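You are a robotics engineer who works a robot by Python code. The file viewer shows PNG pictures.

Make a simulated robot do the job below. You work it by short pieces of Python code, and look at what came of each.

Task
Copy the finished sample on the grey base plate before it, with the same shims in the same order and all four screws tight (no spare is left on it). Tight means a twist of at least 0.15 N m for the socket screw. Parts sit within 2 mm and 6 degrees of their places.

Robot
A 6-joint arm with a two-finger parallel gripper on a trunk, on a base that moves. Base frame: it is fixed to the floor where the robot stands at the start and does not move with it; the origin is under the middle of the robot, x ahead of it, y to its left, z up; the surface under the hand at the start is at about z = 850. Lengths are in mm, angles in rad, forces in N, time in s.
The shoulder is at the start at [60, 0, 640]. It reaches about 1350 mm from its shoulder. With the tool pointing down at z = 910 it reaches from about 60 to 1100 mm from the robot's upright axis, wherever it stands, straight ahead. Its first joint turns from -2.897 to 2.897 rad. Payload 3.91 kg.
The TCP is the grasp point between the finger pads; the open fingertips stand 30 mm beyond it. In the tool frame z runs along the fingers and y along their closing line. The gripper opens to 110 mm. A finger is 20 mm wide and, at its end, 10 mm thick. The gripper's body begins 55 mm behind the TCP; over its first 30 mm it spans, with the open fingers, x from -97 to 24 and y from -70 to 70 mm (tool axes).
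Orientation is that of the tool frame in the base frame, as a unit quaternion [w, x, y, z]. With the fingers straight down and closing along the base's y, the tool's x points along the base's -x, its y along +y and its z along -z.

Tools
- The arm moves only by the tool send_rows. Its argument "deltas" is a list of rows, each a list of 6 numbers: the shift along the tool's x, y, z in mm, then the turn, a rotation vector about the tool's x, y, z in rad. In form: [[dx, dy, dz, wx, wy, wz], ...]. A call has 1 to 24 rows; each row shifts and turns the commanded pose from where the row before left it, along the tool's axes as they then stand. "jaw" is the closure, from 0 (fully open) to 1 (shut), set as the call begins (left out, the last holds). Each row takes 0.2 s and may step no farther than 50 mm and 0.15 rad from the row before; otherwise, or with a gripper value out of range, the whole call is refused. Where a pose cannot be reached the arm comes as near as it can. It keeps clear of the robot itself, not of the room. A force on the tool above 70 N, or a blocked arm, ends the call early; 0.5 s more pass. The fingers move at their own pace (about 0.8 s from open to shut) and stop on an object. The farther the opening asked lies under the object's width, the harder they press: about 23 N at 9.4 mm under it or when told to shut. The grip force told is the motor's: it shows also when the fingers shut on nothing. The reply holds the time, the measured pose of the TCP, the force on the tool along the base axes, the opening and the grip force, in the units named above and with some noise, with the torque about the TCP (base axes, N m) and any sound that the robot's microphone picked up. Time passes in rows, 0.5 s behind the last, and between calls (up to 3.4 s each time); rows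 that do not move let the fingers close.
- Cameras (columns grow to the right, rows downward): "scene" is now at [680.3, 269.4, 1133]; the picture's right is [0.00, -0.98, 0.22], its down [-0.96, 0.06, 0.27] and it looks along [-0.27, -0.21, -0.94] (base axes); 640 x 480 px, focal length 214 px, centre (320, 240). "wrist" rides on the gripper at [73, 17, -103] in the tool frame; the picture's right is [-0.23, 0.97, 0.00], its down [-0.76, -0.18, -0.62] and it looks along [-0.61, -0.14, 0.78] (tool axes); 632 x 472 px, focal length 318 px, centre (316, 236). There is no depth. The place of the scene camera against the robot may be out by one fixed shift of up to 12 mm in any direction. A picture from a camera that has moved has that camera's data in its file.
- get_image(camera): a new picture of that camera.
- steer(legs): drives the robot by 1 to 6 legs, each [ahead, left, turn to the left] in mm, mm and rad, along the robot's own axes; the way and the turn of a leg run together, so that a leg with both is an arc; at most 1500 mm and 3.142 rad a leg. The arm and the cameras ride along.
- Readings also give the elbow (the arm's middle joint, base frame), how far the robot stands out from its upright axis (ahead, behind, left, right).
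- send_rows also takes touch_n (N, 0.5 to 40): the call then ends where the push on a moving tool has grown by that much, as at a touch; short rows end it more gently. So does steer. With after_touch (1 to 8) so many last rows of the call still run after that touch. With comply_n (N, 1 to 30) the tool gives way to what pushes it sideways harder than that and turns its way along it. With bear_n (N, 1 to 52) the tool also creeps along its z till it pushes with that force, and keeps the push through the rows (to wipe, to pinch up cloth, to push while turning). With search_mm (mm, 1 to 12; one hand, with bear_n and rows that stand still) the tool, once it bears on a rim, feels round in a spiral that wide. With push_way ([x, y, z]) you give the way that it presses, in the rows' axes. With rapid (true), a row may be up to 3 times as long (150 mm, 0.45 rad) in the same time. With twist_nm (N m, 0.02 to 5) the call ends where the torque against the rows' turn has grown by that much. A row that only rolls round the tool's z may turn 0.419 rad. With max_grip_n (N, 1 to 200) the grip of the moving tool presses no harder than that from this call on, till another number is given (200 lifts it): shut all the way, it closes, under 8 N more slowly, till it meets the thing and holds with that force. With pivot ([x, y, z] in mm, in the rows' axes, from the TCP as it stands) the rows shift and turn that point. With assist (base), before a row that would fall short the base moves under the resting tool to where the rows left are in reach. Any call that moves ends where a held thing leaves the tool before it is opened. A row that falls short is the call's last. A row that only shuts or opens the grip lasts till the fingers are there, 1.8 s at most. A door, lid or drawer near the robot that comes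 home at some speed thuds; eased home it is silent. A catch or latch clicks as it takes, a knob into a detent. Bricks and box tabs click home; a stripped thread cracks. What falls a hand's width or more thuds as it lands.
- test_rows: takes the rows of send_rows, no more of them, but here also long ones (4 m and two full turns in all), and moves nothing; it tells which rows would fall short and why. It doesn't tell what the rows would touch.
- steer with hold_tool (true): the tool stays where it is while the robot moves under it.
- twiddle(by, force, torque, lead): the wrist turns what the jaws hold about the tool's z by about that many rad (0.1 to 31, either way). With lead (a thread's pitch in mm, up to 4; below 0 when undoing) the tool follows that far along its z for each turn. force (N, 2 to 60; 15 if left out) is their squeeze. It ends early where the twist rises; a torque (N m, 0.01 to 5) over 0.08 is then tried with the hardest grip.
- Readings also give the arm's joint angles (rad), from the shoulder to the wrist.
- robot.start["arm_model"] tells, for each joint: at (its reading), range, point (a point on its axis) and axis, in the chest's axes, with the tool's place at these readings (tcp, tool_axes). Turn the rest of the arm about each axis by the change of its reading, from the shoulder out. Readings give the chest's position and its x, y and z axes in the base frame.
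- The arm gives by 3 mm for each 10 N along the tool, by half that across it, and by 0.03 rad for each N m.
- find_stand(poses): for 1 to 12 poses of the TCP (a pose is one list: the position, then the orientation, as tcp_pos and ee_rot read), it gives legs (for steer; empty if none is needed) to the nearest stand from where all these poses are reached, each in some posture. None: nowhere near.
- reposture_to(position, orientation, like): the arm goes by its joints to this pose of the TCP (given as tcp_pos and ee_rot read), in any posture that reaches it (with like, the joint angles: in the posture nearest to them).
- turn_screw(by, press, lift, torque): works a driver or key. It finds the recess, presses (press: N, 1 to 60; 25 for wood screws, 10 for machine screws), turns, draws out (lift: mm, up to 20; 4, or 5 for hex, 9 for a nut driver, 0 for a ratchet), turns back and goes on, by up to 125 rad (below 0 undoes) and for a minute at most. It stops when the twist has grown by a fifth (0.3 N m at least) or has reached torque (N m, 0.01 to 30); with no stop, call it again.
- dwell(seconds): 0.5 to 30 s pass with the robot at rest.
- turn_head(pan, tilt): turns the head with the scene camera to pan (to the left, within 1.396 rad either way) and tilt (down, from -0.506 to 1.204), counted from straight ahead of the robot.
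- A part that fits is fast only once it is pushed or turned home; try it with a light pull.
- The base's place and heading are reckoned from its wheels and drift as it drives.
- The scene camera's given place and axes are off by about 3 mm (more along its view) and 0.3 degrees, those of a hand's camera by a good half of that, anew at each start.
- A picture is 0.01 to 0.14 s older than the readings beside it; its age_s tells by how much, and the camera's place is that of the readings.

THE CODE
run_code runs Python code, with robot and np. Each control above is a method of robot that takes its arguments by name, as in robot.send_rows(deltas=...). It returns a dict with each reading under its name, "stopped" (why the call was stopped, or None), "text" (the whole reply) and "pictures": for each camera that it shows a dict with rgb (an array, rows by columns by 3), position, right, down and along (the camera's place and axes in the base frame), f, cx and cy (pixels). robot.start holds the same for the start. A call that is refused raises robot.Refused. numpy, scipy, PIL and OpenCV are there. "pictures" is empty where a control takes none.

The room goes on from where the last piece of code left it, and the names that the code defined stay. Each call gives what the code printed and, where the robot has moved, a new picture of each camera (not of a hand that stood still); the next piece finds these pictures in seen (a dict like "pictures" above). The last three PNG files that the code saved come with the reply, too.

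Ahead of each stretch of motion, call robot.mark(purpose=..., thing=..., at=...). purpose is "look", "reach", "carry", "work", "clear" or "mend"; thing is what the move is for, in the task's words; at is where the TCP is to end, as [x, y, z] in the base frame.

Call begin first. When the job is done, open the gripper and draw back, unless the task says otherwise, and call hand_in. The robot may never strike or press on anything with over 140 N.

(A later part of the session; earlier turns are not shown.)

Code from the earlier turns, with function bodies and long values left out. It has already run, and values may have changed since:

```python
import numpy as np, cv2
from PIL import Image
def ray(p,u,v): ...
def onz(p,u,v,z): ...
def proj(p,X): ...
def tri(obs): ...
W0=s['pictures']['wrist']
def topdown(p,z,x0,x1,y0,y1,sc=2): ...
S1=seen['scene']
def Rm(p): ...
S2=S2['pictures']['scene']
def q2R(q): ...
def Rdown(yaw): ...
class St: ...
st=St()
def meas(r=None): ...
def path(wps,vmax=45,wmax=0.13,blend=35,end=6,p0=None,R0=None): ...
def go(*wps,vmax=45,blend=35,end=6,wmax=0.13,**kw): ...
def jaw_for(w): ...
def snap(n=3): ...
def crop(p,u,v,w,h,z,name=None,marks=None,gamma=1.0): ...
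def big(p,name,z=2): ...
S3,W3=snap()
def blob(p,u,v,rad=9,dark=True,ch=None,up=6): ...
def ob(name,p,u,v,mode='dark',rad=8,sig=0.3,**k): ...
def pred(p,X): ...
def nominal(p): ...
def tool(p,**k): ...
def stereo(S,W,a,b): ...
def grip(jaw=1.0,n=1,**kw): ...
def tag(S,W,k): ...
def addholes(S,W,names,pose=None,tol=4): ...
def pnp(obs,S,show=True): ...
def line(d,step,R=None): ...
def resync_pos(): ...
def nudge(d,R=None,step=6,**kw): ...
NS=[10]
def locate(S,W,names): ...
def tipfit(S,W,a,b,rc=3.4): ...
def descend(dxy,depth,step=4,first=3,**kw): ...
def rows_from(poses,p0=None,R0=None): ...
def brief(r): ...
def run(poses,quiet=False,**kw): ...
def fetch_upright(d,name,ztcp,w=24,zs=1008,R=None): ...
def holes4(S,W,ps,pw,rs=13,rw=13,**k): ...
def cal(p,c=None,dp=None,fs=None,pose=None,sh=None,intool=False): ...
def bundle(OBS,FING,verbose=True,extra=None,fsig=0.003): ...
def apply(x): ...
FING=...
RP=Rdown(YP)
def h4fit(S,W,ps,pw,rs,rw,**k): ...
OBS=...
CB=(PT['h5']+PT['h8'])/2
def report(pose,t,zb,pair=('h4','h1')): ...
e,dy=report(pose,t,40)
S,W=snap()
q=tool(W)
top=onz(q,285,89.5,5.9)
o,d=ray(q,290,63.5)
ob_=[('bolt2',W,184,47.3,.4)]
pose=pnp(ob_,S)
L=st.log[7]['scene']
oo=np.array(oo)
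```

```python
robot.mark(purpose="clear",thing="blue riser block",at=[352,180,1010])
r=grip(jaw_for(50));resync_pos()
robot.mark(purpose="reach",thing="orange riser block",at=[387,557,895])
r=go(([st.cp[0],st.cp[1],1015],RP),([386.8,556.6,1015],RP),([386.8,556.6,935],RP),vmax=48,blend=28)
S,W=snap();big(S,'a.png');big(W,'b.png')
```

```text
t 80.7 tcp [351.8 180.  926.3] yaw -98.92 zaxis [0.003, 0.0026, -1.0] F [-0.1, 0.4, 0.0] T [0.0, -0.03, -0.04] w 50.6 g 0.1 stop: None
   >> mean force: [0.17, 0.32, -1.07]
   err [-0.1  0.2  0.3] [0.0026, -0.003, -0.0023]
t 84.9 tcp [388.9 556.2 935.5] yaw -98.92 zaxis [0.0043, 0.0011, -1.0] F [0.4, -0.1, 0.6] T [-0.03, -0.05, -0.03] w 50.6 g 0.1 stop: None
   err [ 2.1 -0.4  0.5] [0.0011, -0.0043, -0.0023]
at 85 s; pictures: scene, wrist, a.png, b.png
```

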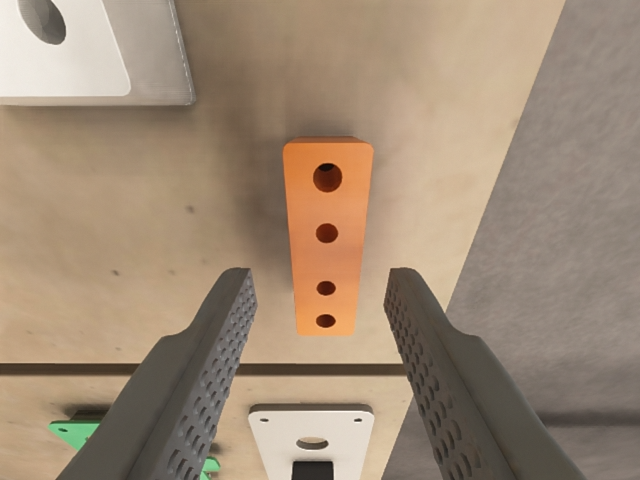

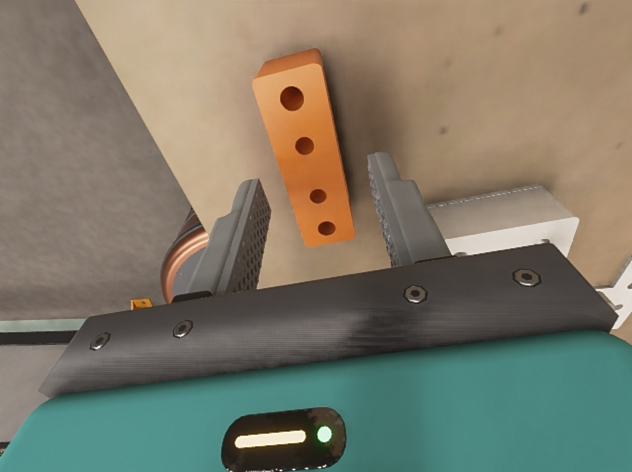

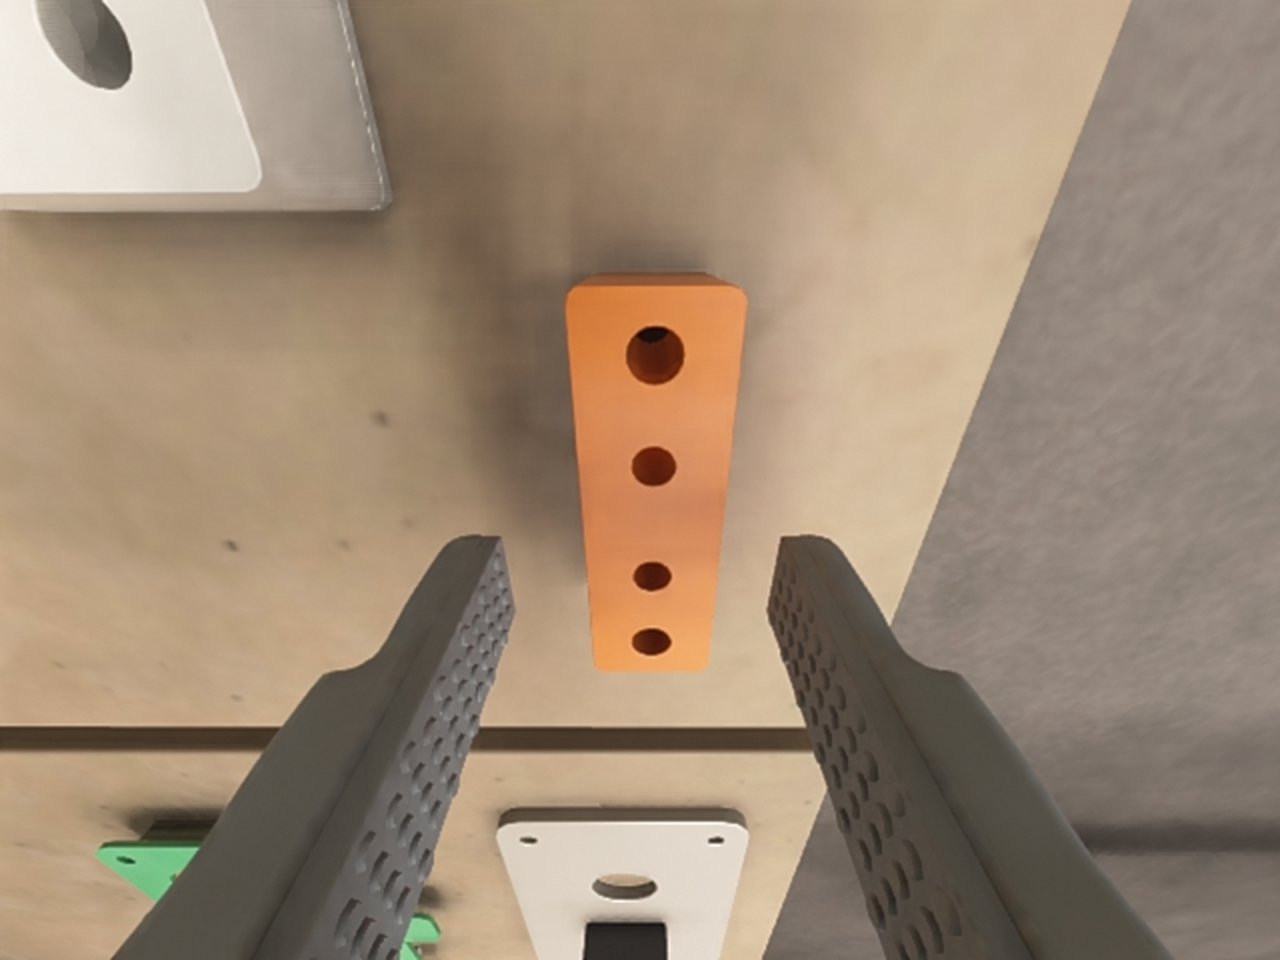

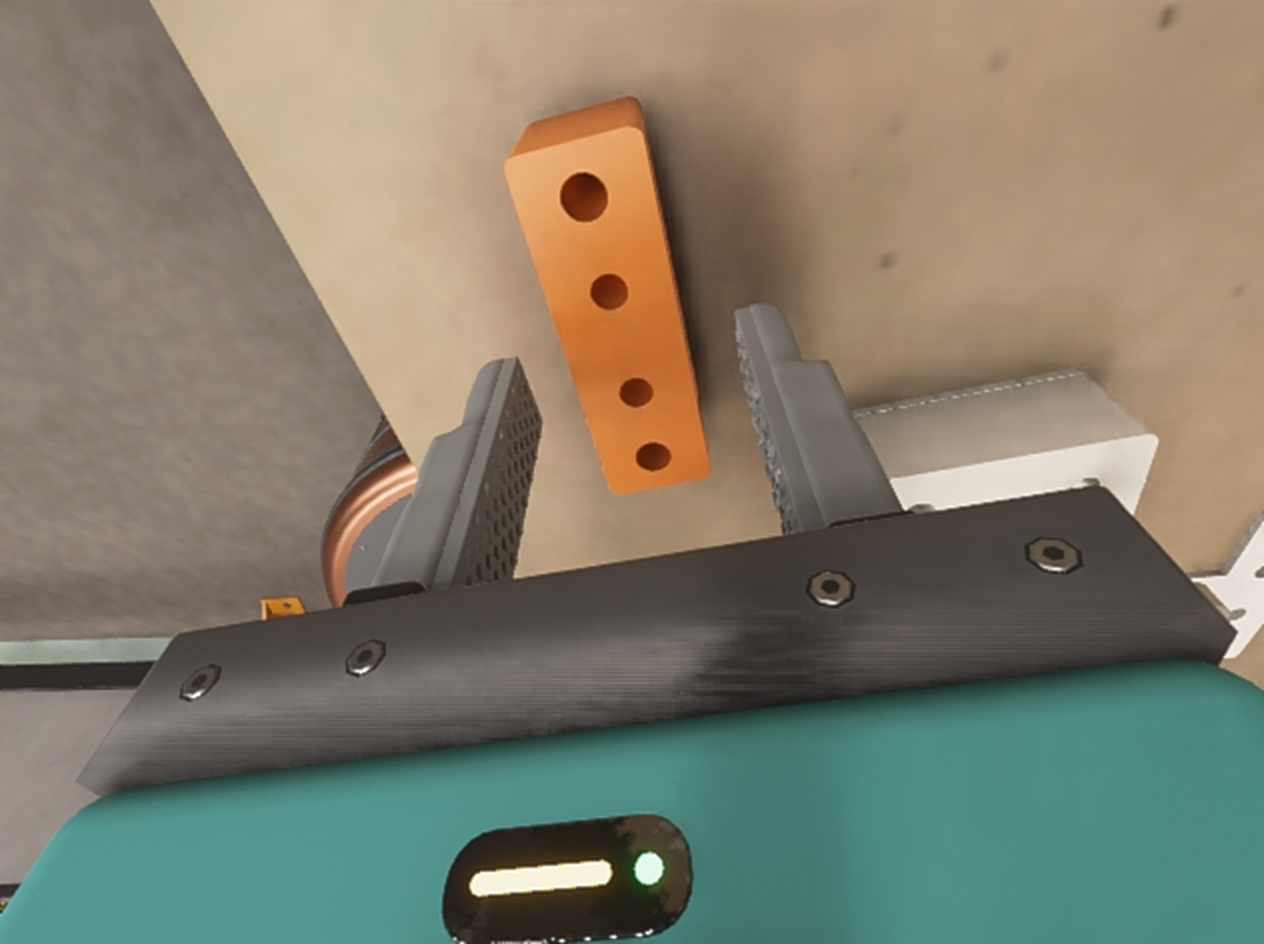

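```python
NS[0]+=1;tag(S,W,NS[0])
t=h4fit(S,W,[(327.5,177.5),(327,233),(326,288),(325.5,321)],[(326.5,228),(318,196),(304.5,145.5),(292,98.5)],[19,15,13,13],[12,12,13,16],ch=[1,0,0])
Pw=S['tcp']+S['R']@t[:3];print(Pw)
resync_pos()
r=go(([Pw[0],Pw[1],915],RP),([Pw[0],Pw[1],Pw[2]+6],RP),vmax=25,blend=8)
r=grip(1.0)
robot.mark(purpose="carry",thing="orange riser block onto the right dowel pins",at=[328.3,23.1,921])
resync_pos()
r=go(([st.cp[0],st.cp[1],1022],RP),([CB[0],CB[1],1022],RP),([CB[0],CB[1],1000],RP),vmax=45,blend=30)
S,W=snap();big(S,'a.png');big(W,'b.png')
```

```text
part centre [-0.94 -2.72 45.81] yaw -0.11 pitch -0.14 deg res [ 0.08  0.07  0.02 -0.12  0.04 -0.01 -0.01  0.06  0.09  0.03  0.07  0.05  0.06 -0.07 -0.04 -0.02]
[386.27 555.75 889.68]
t 86.2 tcp [385.5 557.7 894.6] yaw -98.92 zaxis [0.0043, 0.0011, -1.0] F [-0.4, -0.6, 0.4] T [0.03, 0.04, -0.01] w 50.6 g 0.0 stop: None
   err [-0.77  1.95 -1.08] [0.0011, -0.0043, -0.0023]
t 87.2 tcp [385.2 557.5 895. ] yaw -98.92 zaxis [0.0015, 0.0013, -1.0] F [0.6, -0.8, 1.2] T [-0.23, 0.01, 0.01] w 31.3 g 23.2 stop: None
   >> mean force: [0.49, 0.12, 0.63]
   err [-1.07  1.75 -0.68] [0.0013, -0.0015, -0.0023]
t 92.2 tcp [327.3  22.9 997.2] yaw -98.92 zaxis [0.0017, 0.0041, -1.0] F [0.2, -0.2, -3.2] T [0.01, 0.01, -0.01] w 31.3 g 23.3 stop: None
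   err [-0.95 -0.32 -2.8 ] [0.0041, -0.0017, -0.0023]
at 92 s; pictures: scene, wrist, a.png, b.png
```

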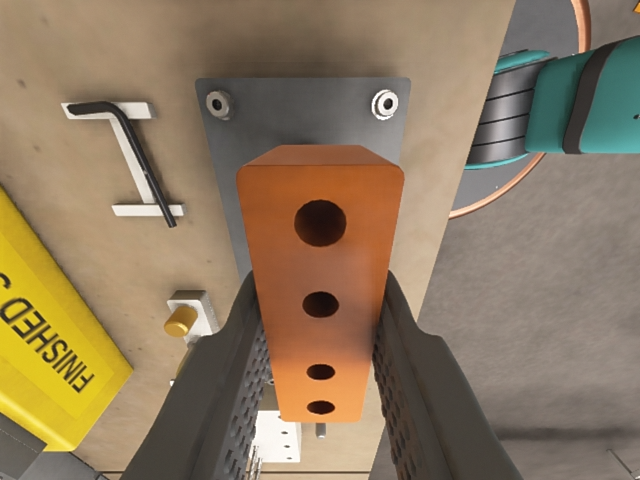

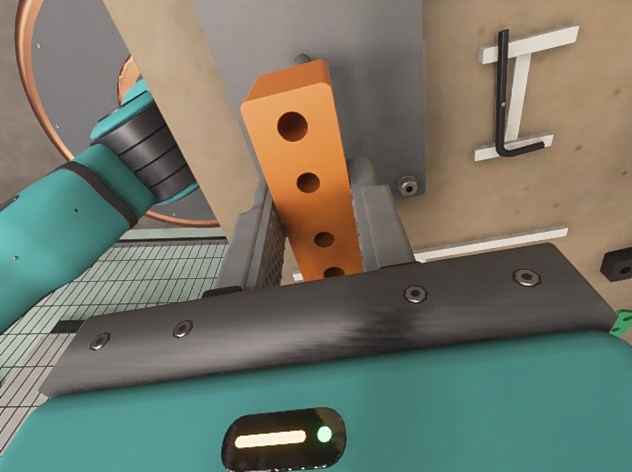

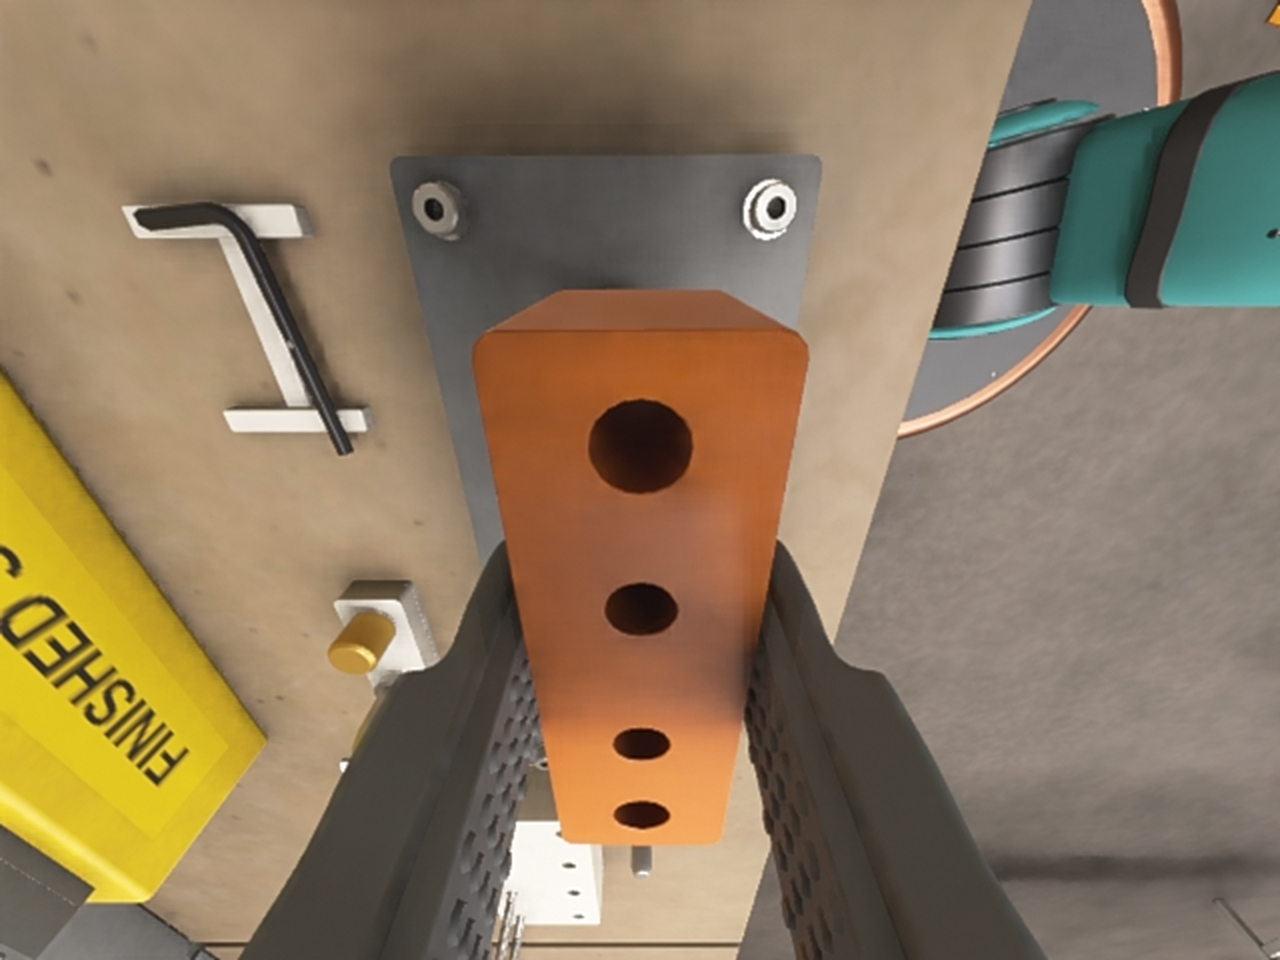

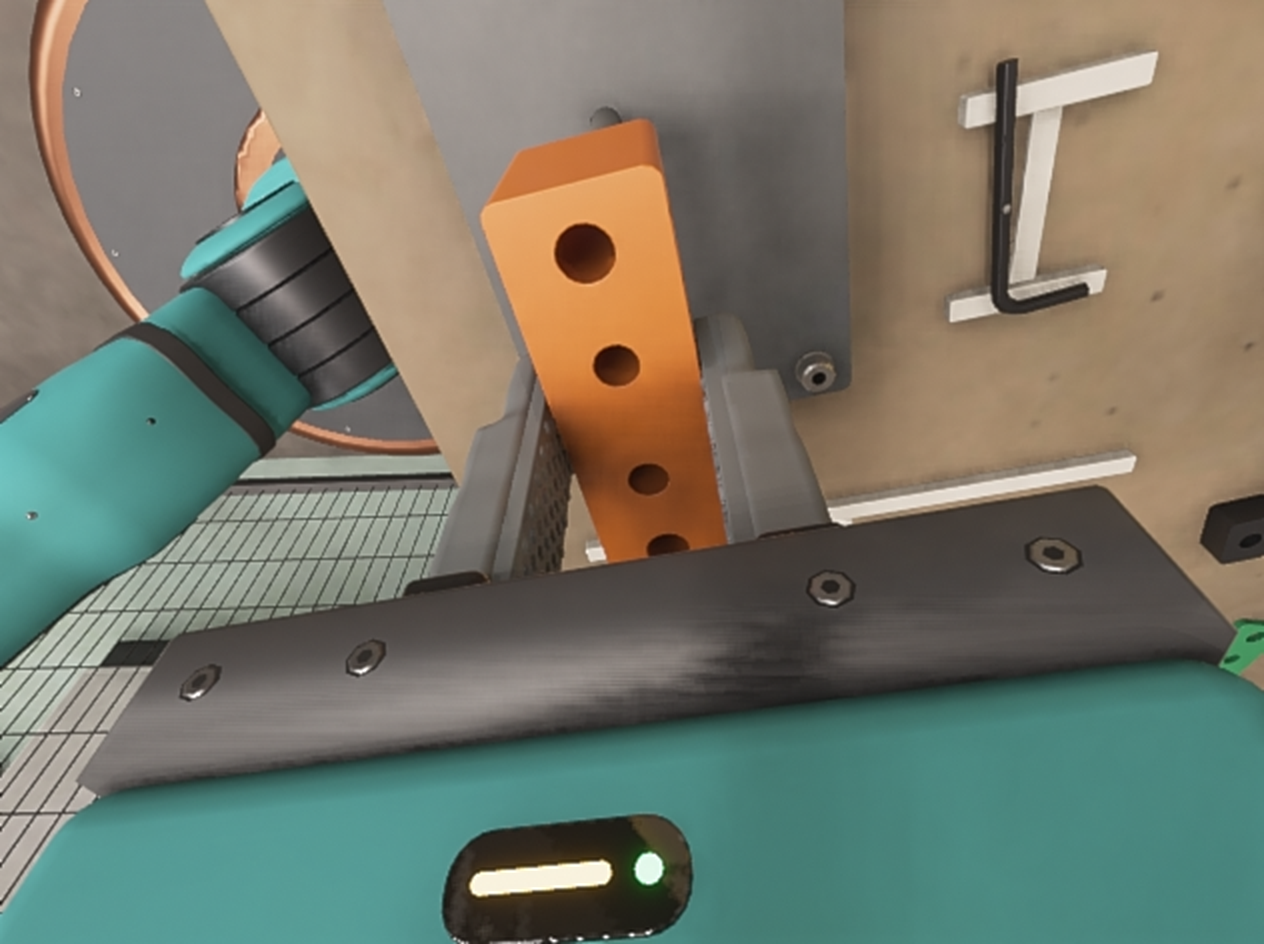

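```python
NS[0]+=1;tag(S,W,NS[0])
t=h4fit(S,W,[(320.5,223),(320.5,304.5),(321,372),(321,407.5)],[None,(324.3,239.5),(308.3,182.5),(292.5,126.5)],[33,24,19,18],[0,14,16,20],ch=[1,0,0])
L14=[L for L in st.log if L['scene'].get('stop')==14][0];L11=[L for L in st.log if L['scene'].get('stop')==11][0];L15=[L for L in st.log if L['scene'].get('stop')==15][0]
items=[('bolt3',S,216.5,104),('bolt4',S,388,103.5),('bolt3',W,409,188),('bolt3',L14['scene'],530,118),('bolt4',L14['scene'],464,274),('bolt4',L14['wrist'],134,107),('bolt3',L14['wrist'],206,235),
('bolt4',L11['scene'],568,273),('bolt4',L11['wrist'],20,130),('bolt3',L11['wrist'],114,245),('bolt3',L15['scene'],385,118),('bolt4',L15['wrist'],250.5,79.5)]
ims=[crop(p,u,v,36,36,9,gamma=0.7,marks=[(u,v)]) for n,p,u,v in items]
Image.fromarray(np.vstack([np.hstack(ims[i:i+4]) for i in(0,4,8)])).save('a.png')
```

```text
part centre [-0.19 -0.02  6.24] yaw -0.14 pitch -0.01 deg res [ 0.06  0.21  0.05 -0.17  0.06 -0.03  0.04  0.03  0.25 -0.05  0.09 -0.04  0.02  0.15]
crop None u0 198 v0 86 z 9
crop None u0 370 v0 86 z 9
crop None u0 391 v0 170 z 9
crop None u0 512 v0 100 z 9
crop None u0 446 v0 256 z 9
crop None u0 116 v0 89 z 9
crop None u0 188 v0 217 z 9
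crop None u0 550 v0 255 z 9
crop None u0 2 v0 112 z 9
crop None u0 96 v0 227 z 9
crop None u0 367 v0 100 z 9
crop None u0 232 v0 62 z 9
at 92 s; pictures: a.png
```

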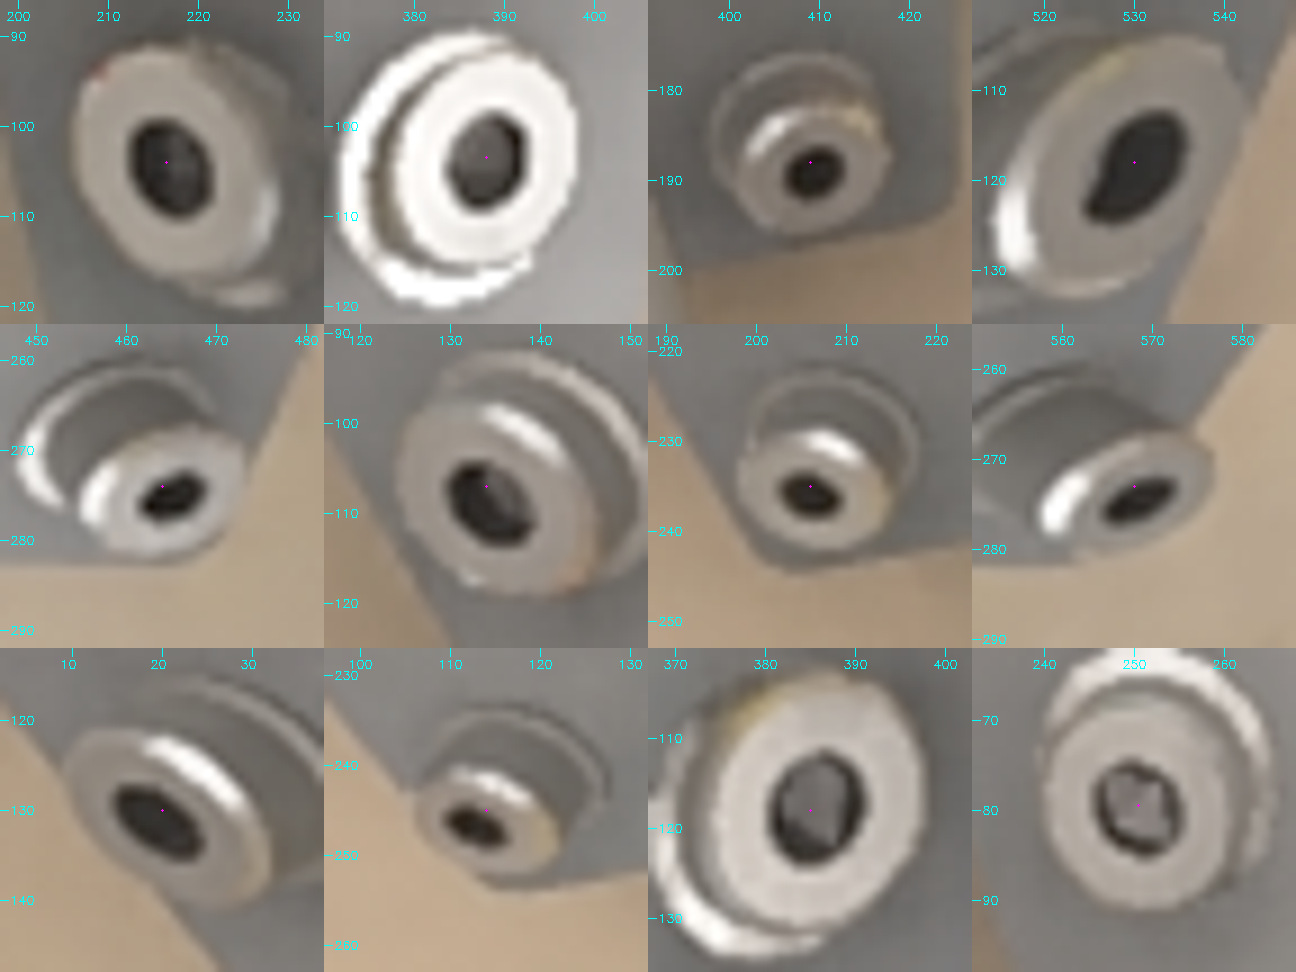

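```python
uvs=[(217.1,104.7),(388,104),(409.4,189),(530.2,118.5),(465.1,275.2),(134.4,109),(206,236.3),(568.7,274.6),(19.6,131.4),(112.7,246.9),(385.7,117.9),(250.5,79.8)]
new=[(n,p,u,v,.3) for (n,p,_,_),(u,v) in zip(items,uvs)]
OBS+=new+[('gold',S,176,329.5,.7),('h5',W,303,61.5,1.0)]+addholes(L15['scene'],L15['wrist'],['h6','h7'])
x,PT=bundle(OBS,FING);apply(x)
for k in('bolt','bolt2','bolt3','bolt4'):print(k,PT[k])
pose=pnp([o for o in OBS if o[1] is S or o[1] is W],S)
e,dy=report(pose,t,40,('h8','h5'))
```

```text
res sbolt wrist 0 [-0.88  1.02]
  res sbolt scene 0 [-0.83  0.49]
  res h1 wrist 18 [0.61 1.  ]
  res gold scene 21 [-0.81  0.25]
  fing scene 110 -1 -1 [1.03 0.02]
  fing scene 110 1 -1 [-1.66  0.94]
  fing wrist 110 -1 -1 [ 0.44 -1.3 ]
cost 48.99401160120495 520 scene [-0.0577, 2.3213, -6.8548, -0.0012, 0.0009, 0.002] wrist [1.9399, 0.0728, -3.8111, -0.0033, -0.0011, -0.0014] finger,f,sh [9.5153, 0.8041, -0.0013, -0.0023, -1.5904, 2.0846]
bolt [421.94 237.23 884.04]
bolt2 [322.15 252.63 882.5 ]
bolt3 [377.1  -50.96 884.66]
bolt4 [278.52 -35.6  884.62]
pnp 5 d [0.15 0.08 0.92] [ 2.04 -0.7  -0.57] rms 0.11795163398172197 []
h8 hole bottom at [321.69 -14.48 951.64] needs [0.55 0.35]
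h5 hole bottom at [333.34  60.62 952.13] needs [0.57 0.32]
dyaw -0.02 deg normal [0.0024, 0.0061, -1.0]
at 92 s; pictures: none, as the robot has not moved
```

```python
r=descend(e,86,step=4.2,first=1,touch_n=9)
```

```text
t 97.2 tcp [327.4  23.2 920.9] yaw -98.92 zaxis [0.0017, 0.0041, -1.0] F [-0.6, -0.9, -2.8] T [-0.03, -0.02, 0.01] w 31.3 g 23.6 stop: stopped in row 22: the force on the tool changed by as much as was asked; the commanded pose now lies on the row's line, as far along as the tool got
   err [0. 0. 0.] [0.0041, -0.0017, -0.0023]
at 97 s; pictures: scene, wrist
```

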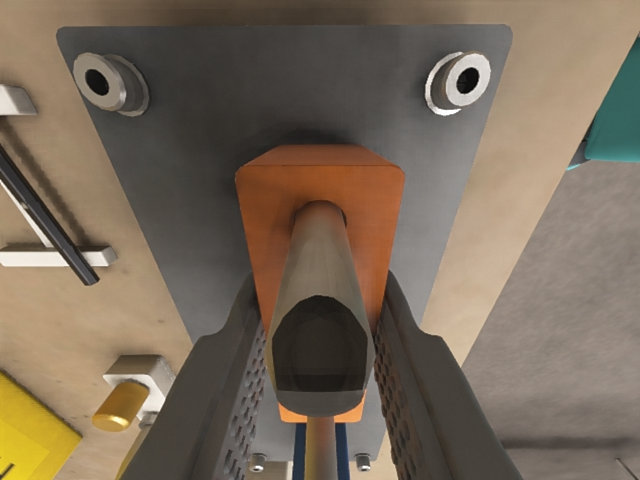

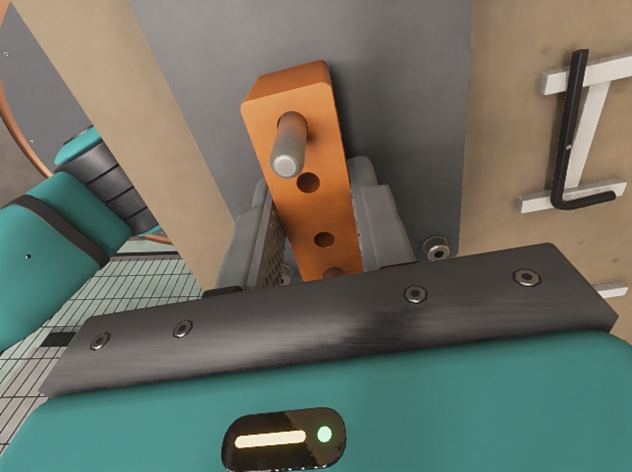

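```python
robot.mark(purpose="clear",thing="orange riser block",at=[327,23,1010])
r=grip(jaw_for(50));resync_pos()
robot.mark(purpose="reach",thing="green shim",at=[520,-330,1090])
r=go(([st.cp[0],st.cp[1],1020],RP),([520,-320,1090],RP),vmax=48,blend=28,jaw=jaw_for(80))
S,W=snap(5);big(S,'a.png',3);big(W,'b.png')
```

```text
t 97.8 tcp [328.7  23.3 920.8] yaw -98.92 zaxis [0.0017, 0.0041, -1.0] F [-0.7, 0.6, -0.3] T [0.01, 0.02, 0.04] w 50.4 g 0.0 stop: None
   >> mean force: [0.15, 0.17, -1.29]
   err [ 1.3  0.1 -0.1] [0.0041, -0.0017, -0.0023]
t 101.7 tcp [ 518.6 -320.8 1090.1] yaw -98.92 zaxis [0.0017, 0.0041, -1.0] F [0.4, 0.4, -0.5] T [0.01, -0.01, 0.02] w 80.4 g 0.1 stop: None
   err [-1.4 -0.8  0.1] [0.0041, -0.0017, -0.0023]
at 102 s; pictures: scene, wrist, a.png, b.png
```

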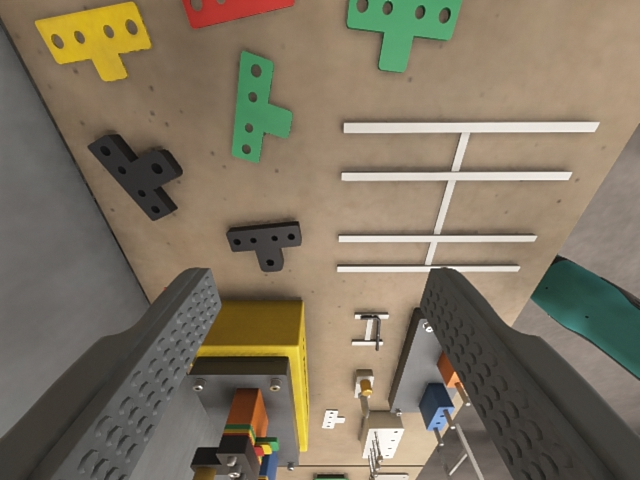

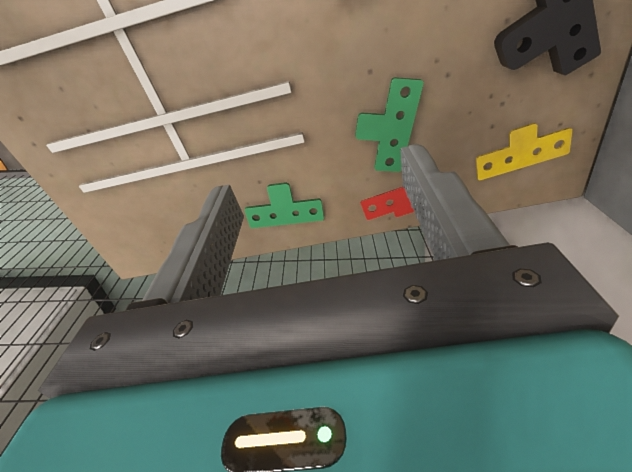

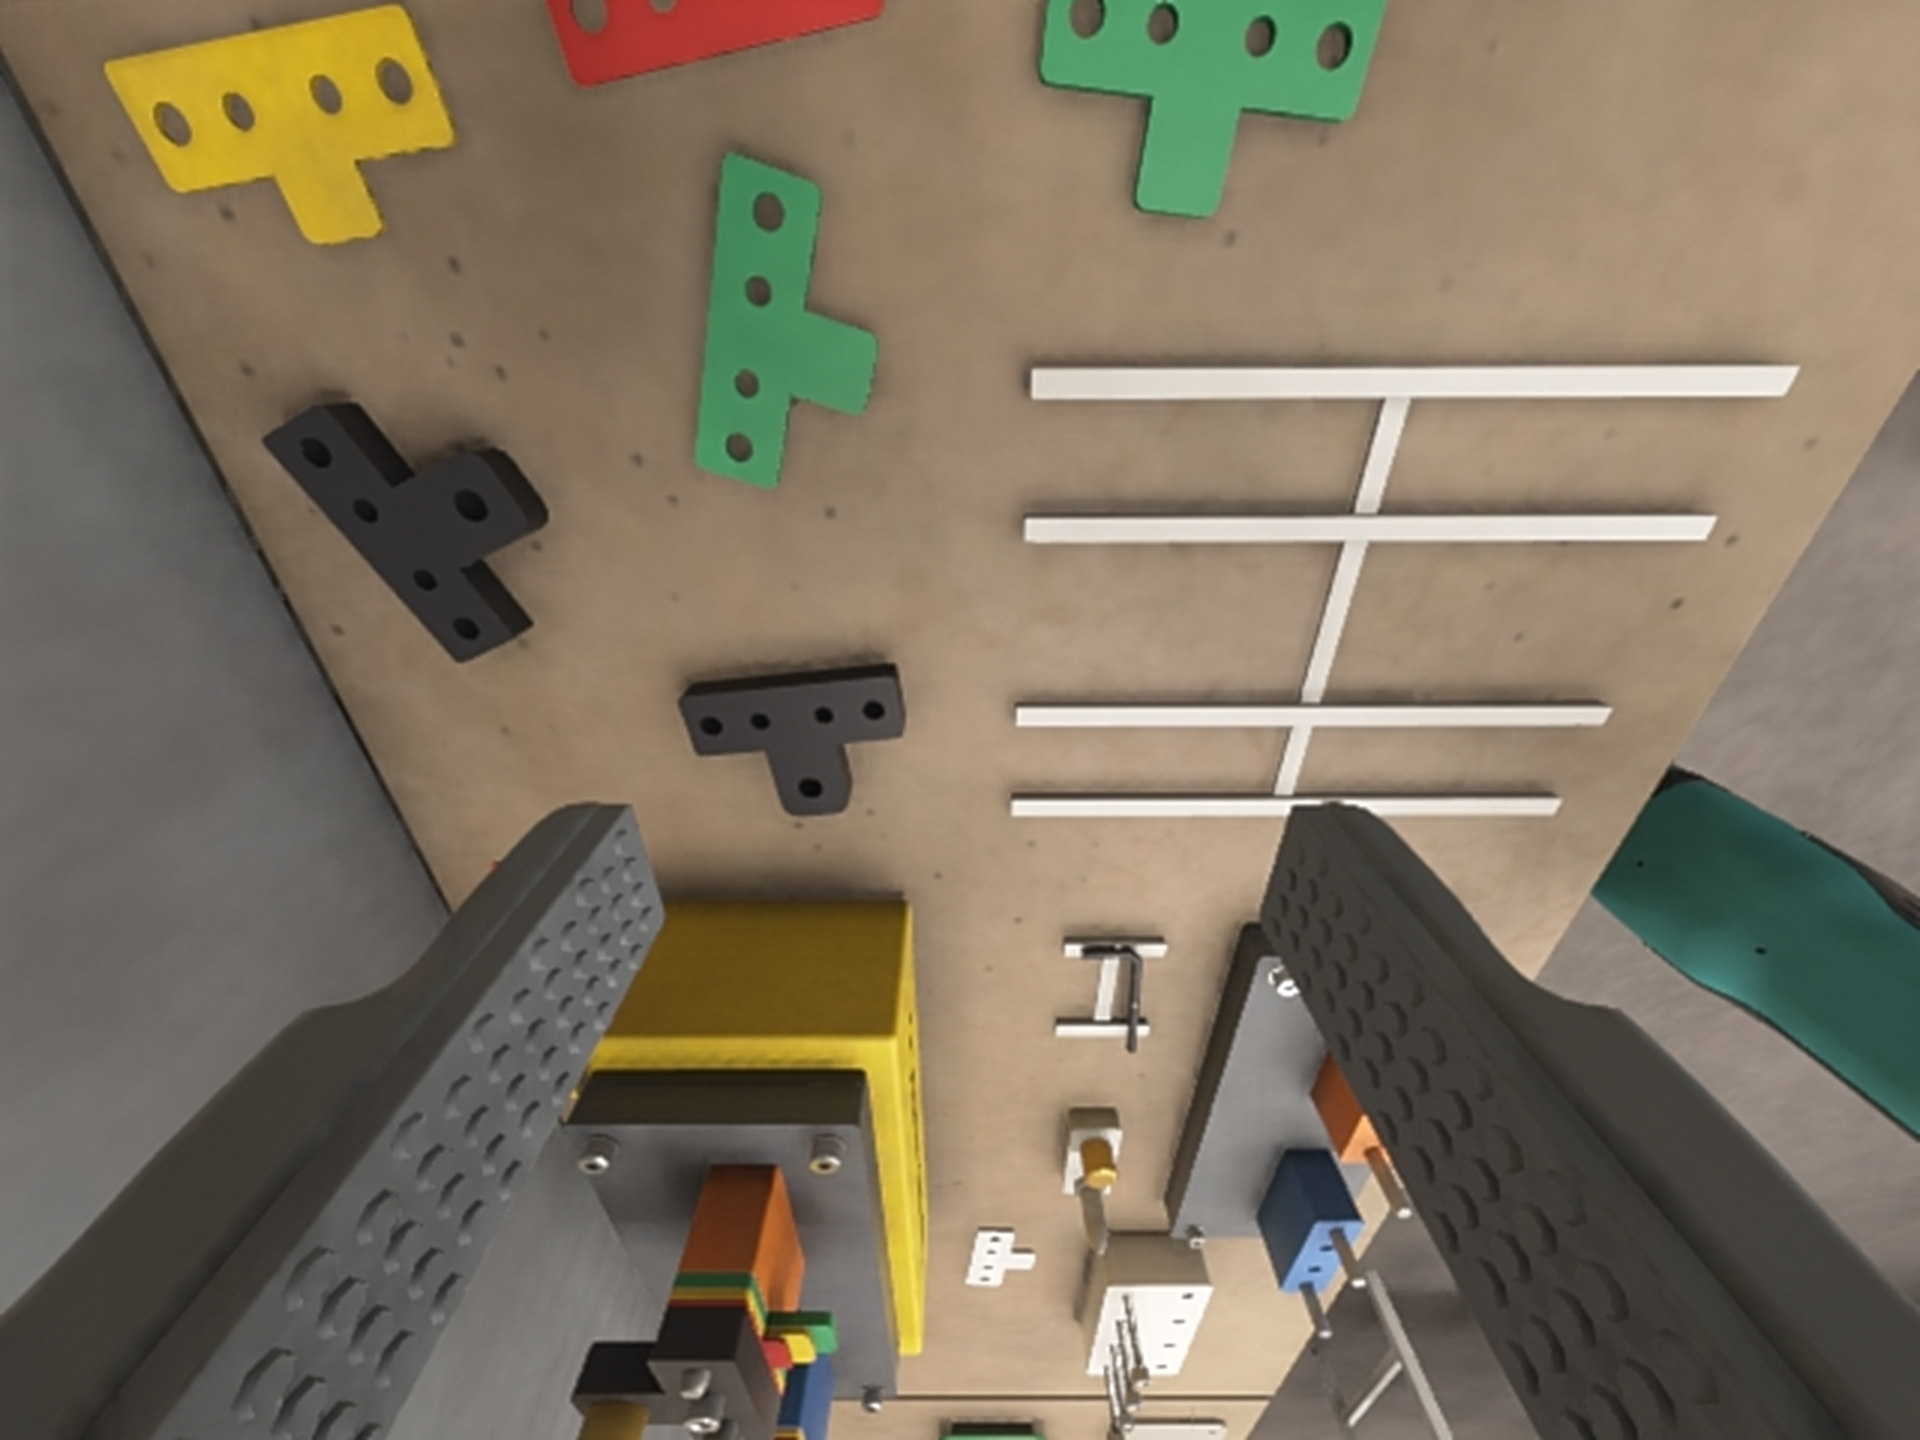

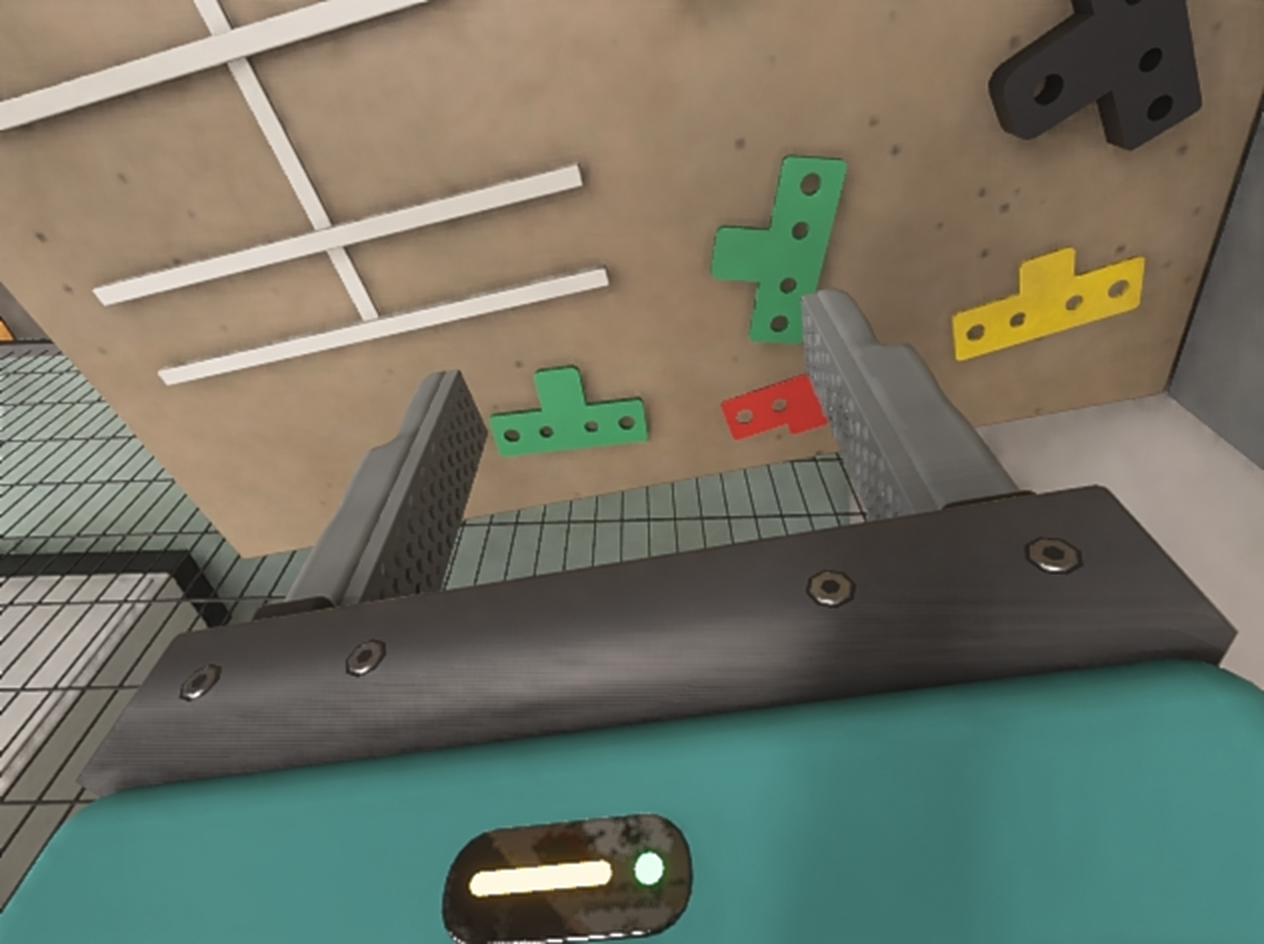

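```python
NS[0]+=1;tag(S,W,NS[0]);SV,WV=S,W
cS,cW=cal(S),cal(W)
def tr(a,b): return tri([(cS,a[0]/3,a[1]/3),(cW,b[0]/2,b[1]/2)])
for n,pp in dict(green1=[((1087,16),(626,422)),((1333,46),(512,435))],green2=[((768,211),(779,323)),((739,447),(811,183))],yellow=[((172,123),(1119,288)),((394,81),(976,332))],brk=[((316,452),(1160,107)),((470,505),(1049,89))]).items():
    print(n,[tr(*p) for p in pp])
print('red',[onz(cW,u/2,v/2,852) for u,v in((745,416),(780,405),(722,402),(734,440),(797,434))],onz(cS,590/3,12/3,852))
print('wall foot',[onz(cS,u/3,v/3,850)[:2] for u,v in((10,70),(230,500),(450,910))],[onz(cal(S1),u/3,v/3,850)[:2] for u,v in((450,3),(1200,340),(1670,556))])
print('brk2',[onz(cS,u/3,v/3,866)[:2] for u,v in((710,725),(873,710),(810,788))])
print('plinth',[onz(cS,u/3,v/3,850)[:2] for u,v in((908,902),(665,903))],[onz(cal(S1),u/3,v/3,z)[:2] for u,v,z in((828,350,940),(762,850,940),(785,435,850),(743,800,850),(1450,868,940))])
print('yellow2',[onz(cal(S1),u/3,v/3,853)[:2] for u,v in((1150,372),(1249,437),(1143,337),(1127,390),(1270,420),(1170,452))],'red2',[onz(cal(S1),u/3,v/3,852)[:2] for u,v in((1289,437),(1355,472))],onz(cS,495/3,865/3,852))
crop(S,245,440,110,80,12,'a.png',gamma=.7)
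crop(S2,600,70,80,140,8,'b.png',gamma=.7)
crop(W0,80,265,200,90,7,'c.png',gamma=.7)
```

```text
green1 [(array([ 458.5 , -461.11,  854.94]), [[0.2, 0.0], [0.2, -0.0]]), (array([ 384.59, -443.32,  853.25]), [[0.2, -0.0], [0.1, -0.0]])]
green2 [(array([ 566.74, -431.74,  853.42]), [[0.2, 0.1], [0.2, 0.0]]), (array([ 600.07, -362.94,  853.26]), [[0.0, 0.0], [0.0, 0.0]])]
yellow [(array([ 750.04, -484.2 ,  851.32]), [[-0.1, -0.1], [-0.1, -0.0]]), (array([ 673.05, -481.67,  852.21]), [[0.0, 0.0], [0.0, 0.0]])]
brk [(array([ 753.6 , -386.78,  865.08]), [[0.1, 0.0], [0.1, 0.0]]), (array([ 706.19, -359.89,  865.33]), [[0.1, 0.0], [0.1, 0.0]])]
red [array([ 530.64, -487.62,  852.  ]), array([ 553.66, -487.94,  852.  ]), array([ 519.96, -471.8 ,  852.  ]), array([ 518.67, -503.31,  852.  ]), array([ 558.66, -514.34,  852.  ])] [ 605.94 -486.56  852.  ]
wall foot [array([ 792.09, -503.92]), array([ 814.48, -376.25]), array([ 848.3 , -148.77])] [array([921.33, 323.05]), array([870.38, -12.8 ]), array([ 783.51, -558.78])]
brk2 [array([ 647.21, -251.56]), array([ 571.14, -247.49]), array([ 611.06, -210.17])]
plinth [array([ 582.79, -113.55]), array([ 722.02, -134.58])] [array([789.16, 213.37]), array([635.97, 237.54]), array([791.32, 213.95]), array([632.85, 236.63]), array([ 583.28, -113.01])]
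yellow2 [array([846.55,  23.18]), array([822.12, -48.81]), array([863.31,  28.35]), array([835.2 ,  37.77]), array([833.7 , -64.63]), array([807.15,   8.21])] red2 [array([826.5 , -81.74]), array([ 812.33, -140.92])] [ 802.9  -178.12  852.  ]
crop a.png u0 190 v0 400 z 12
crop b.png u0 560 v0 0 z 8
crop c.png u0 -20 v0 220 z 7
at 102 s; pictures: a.png, b.png, c.png
```

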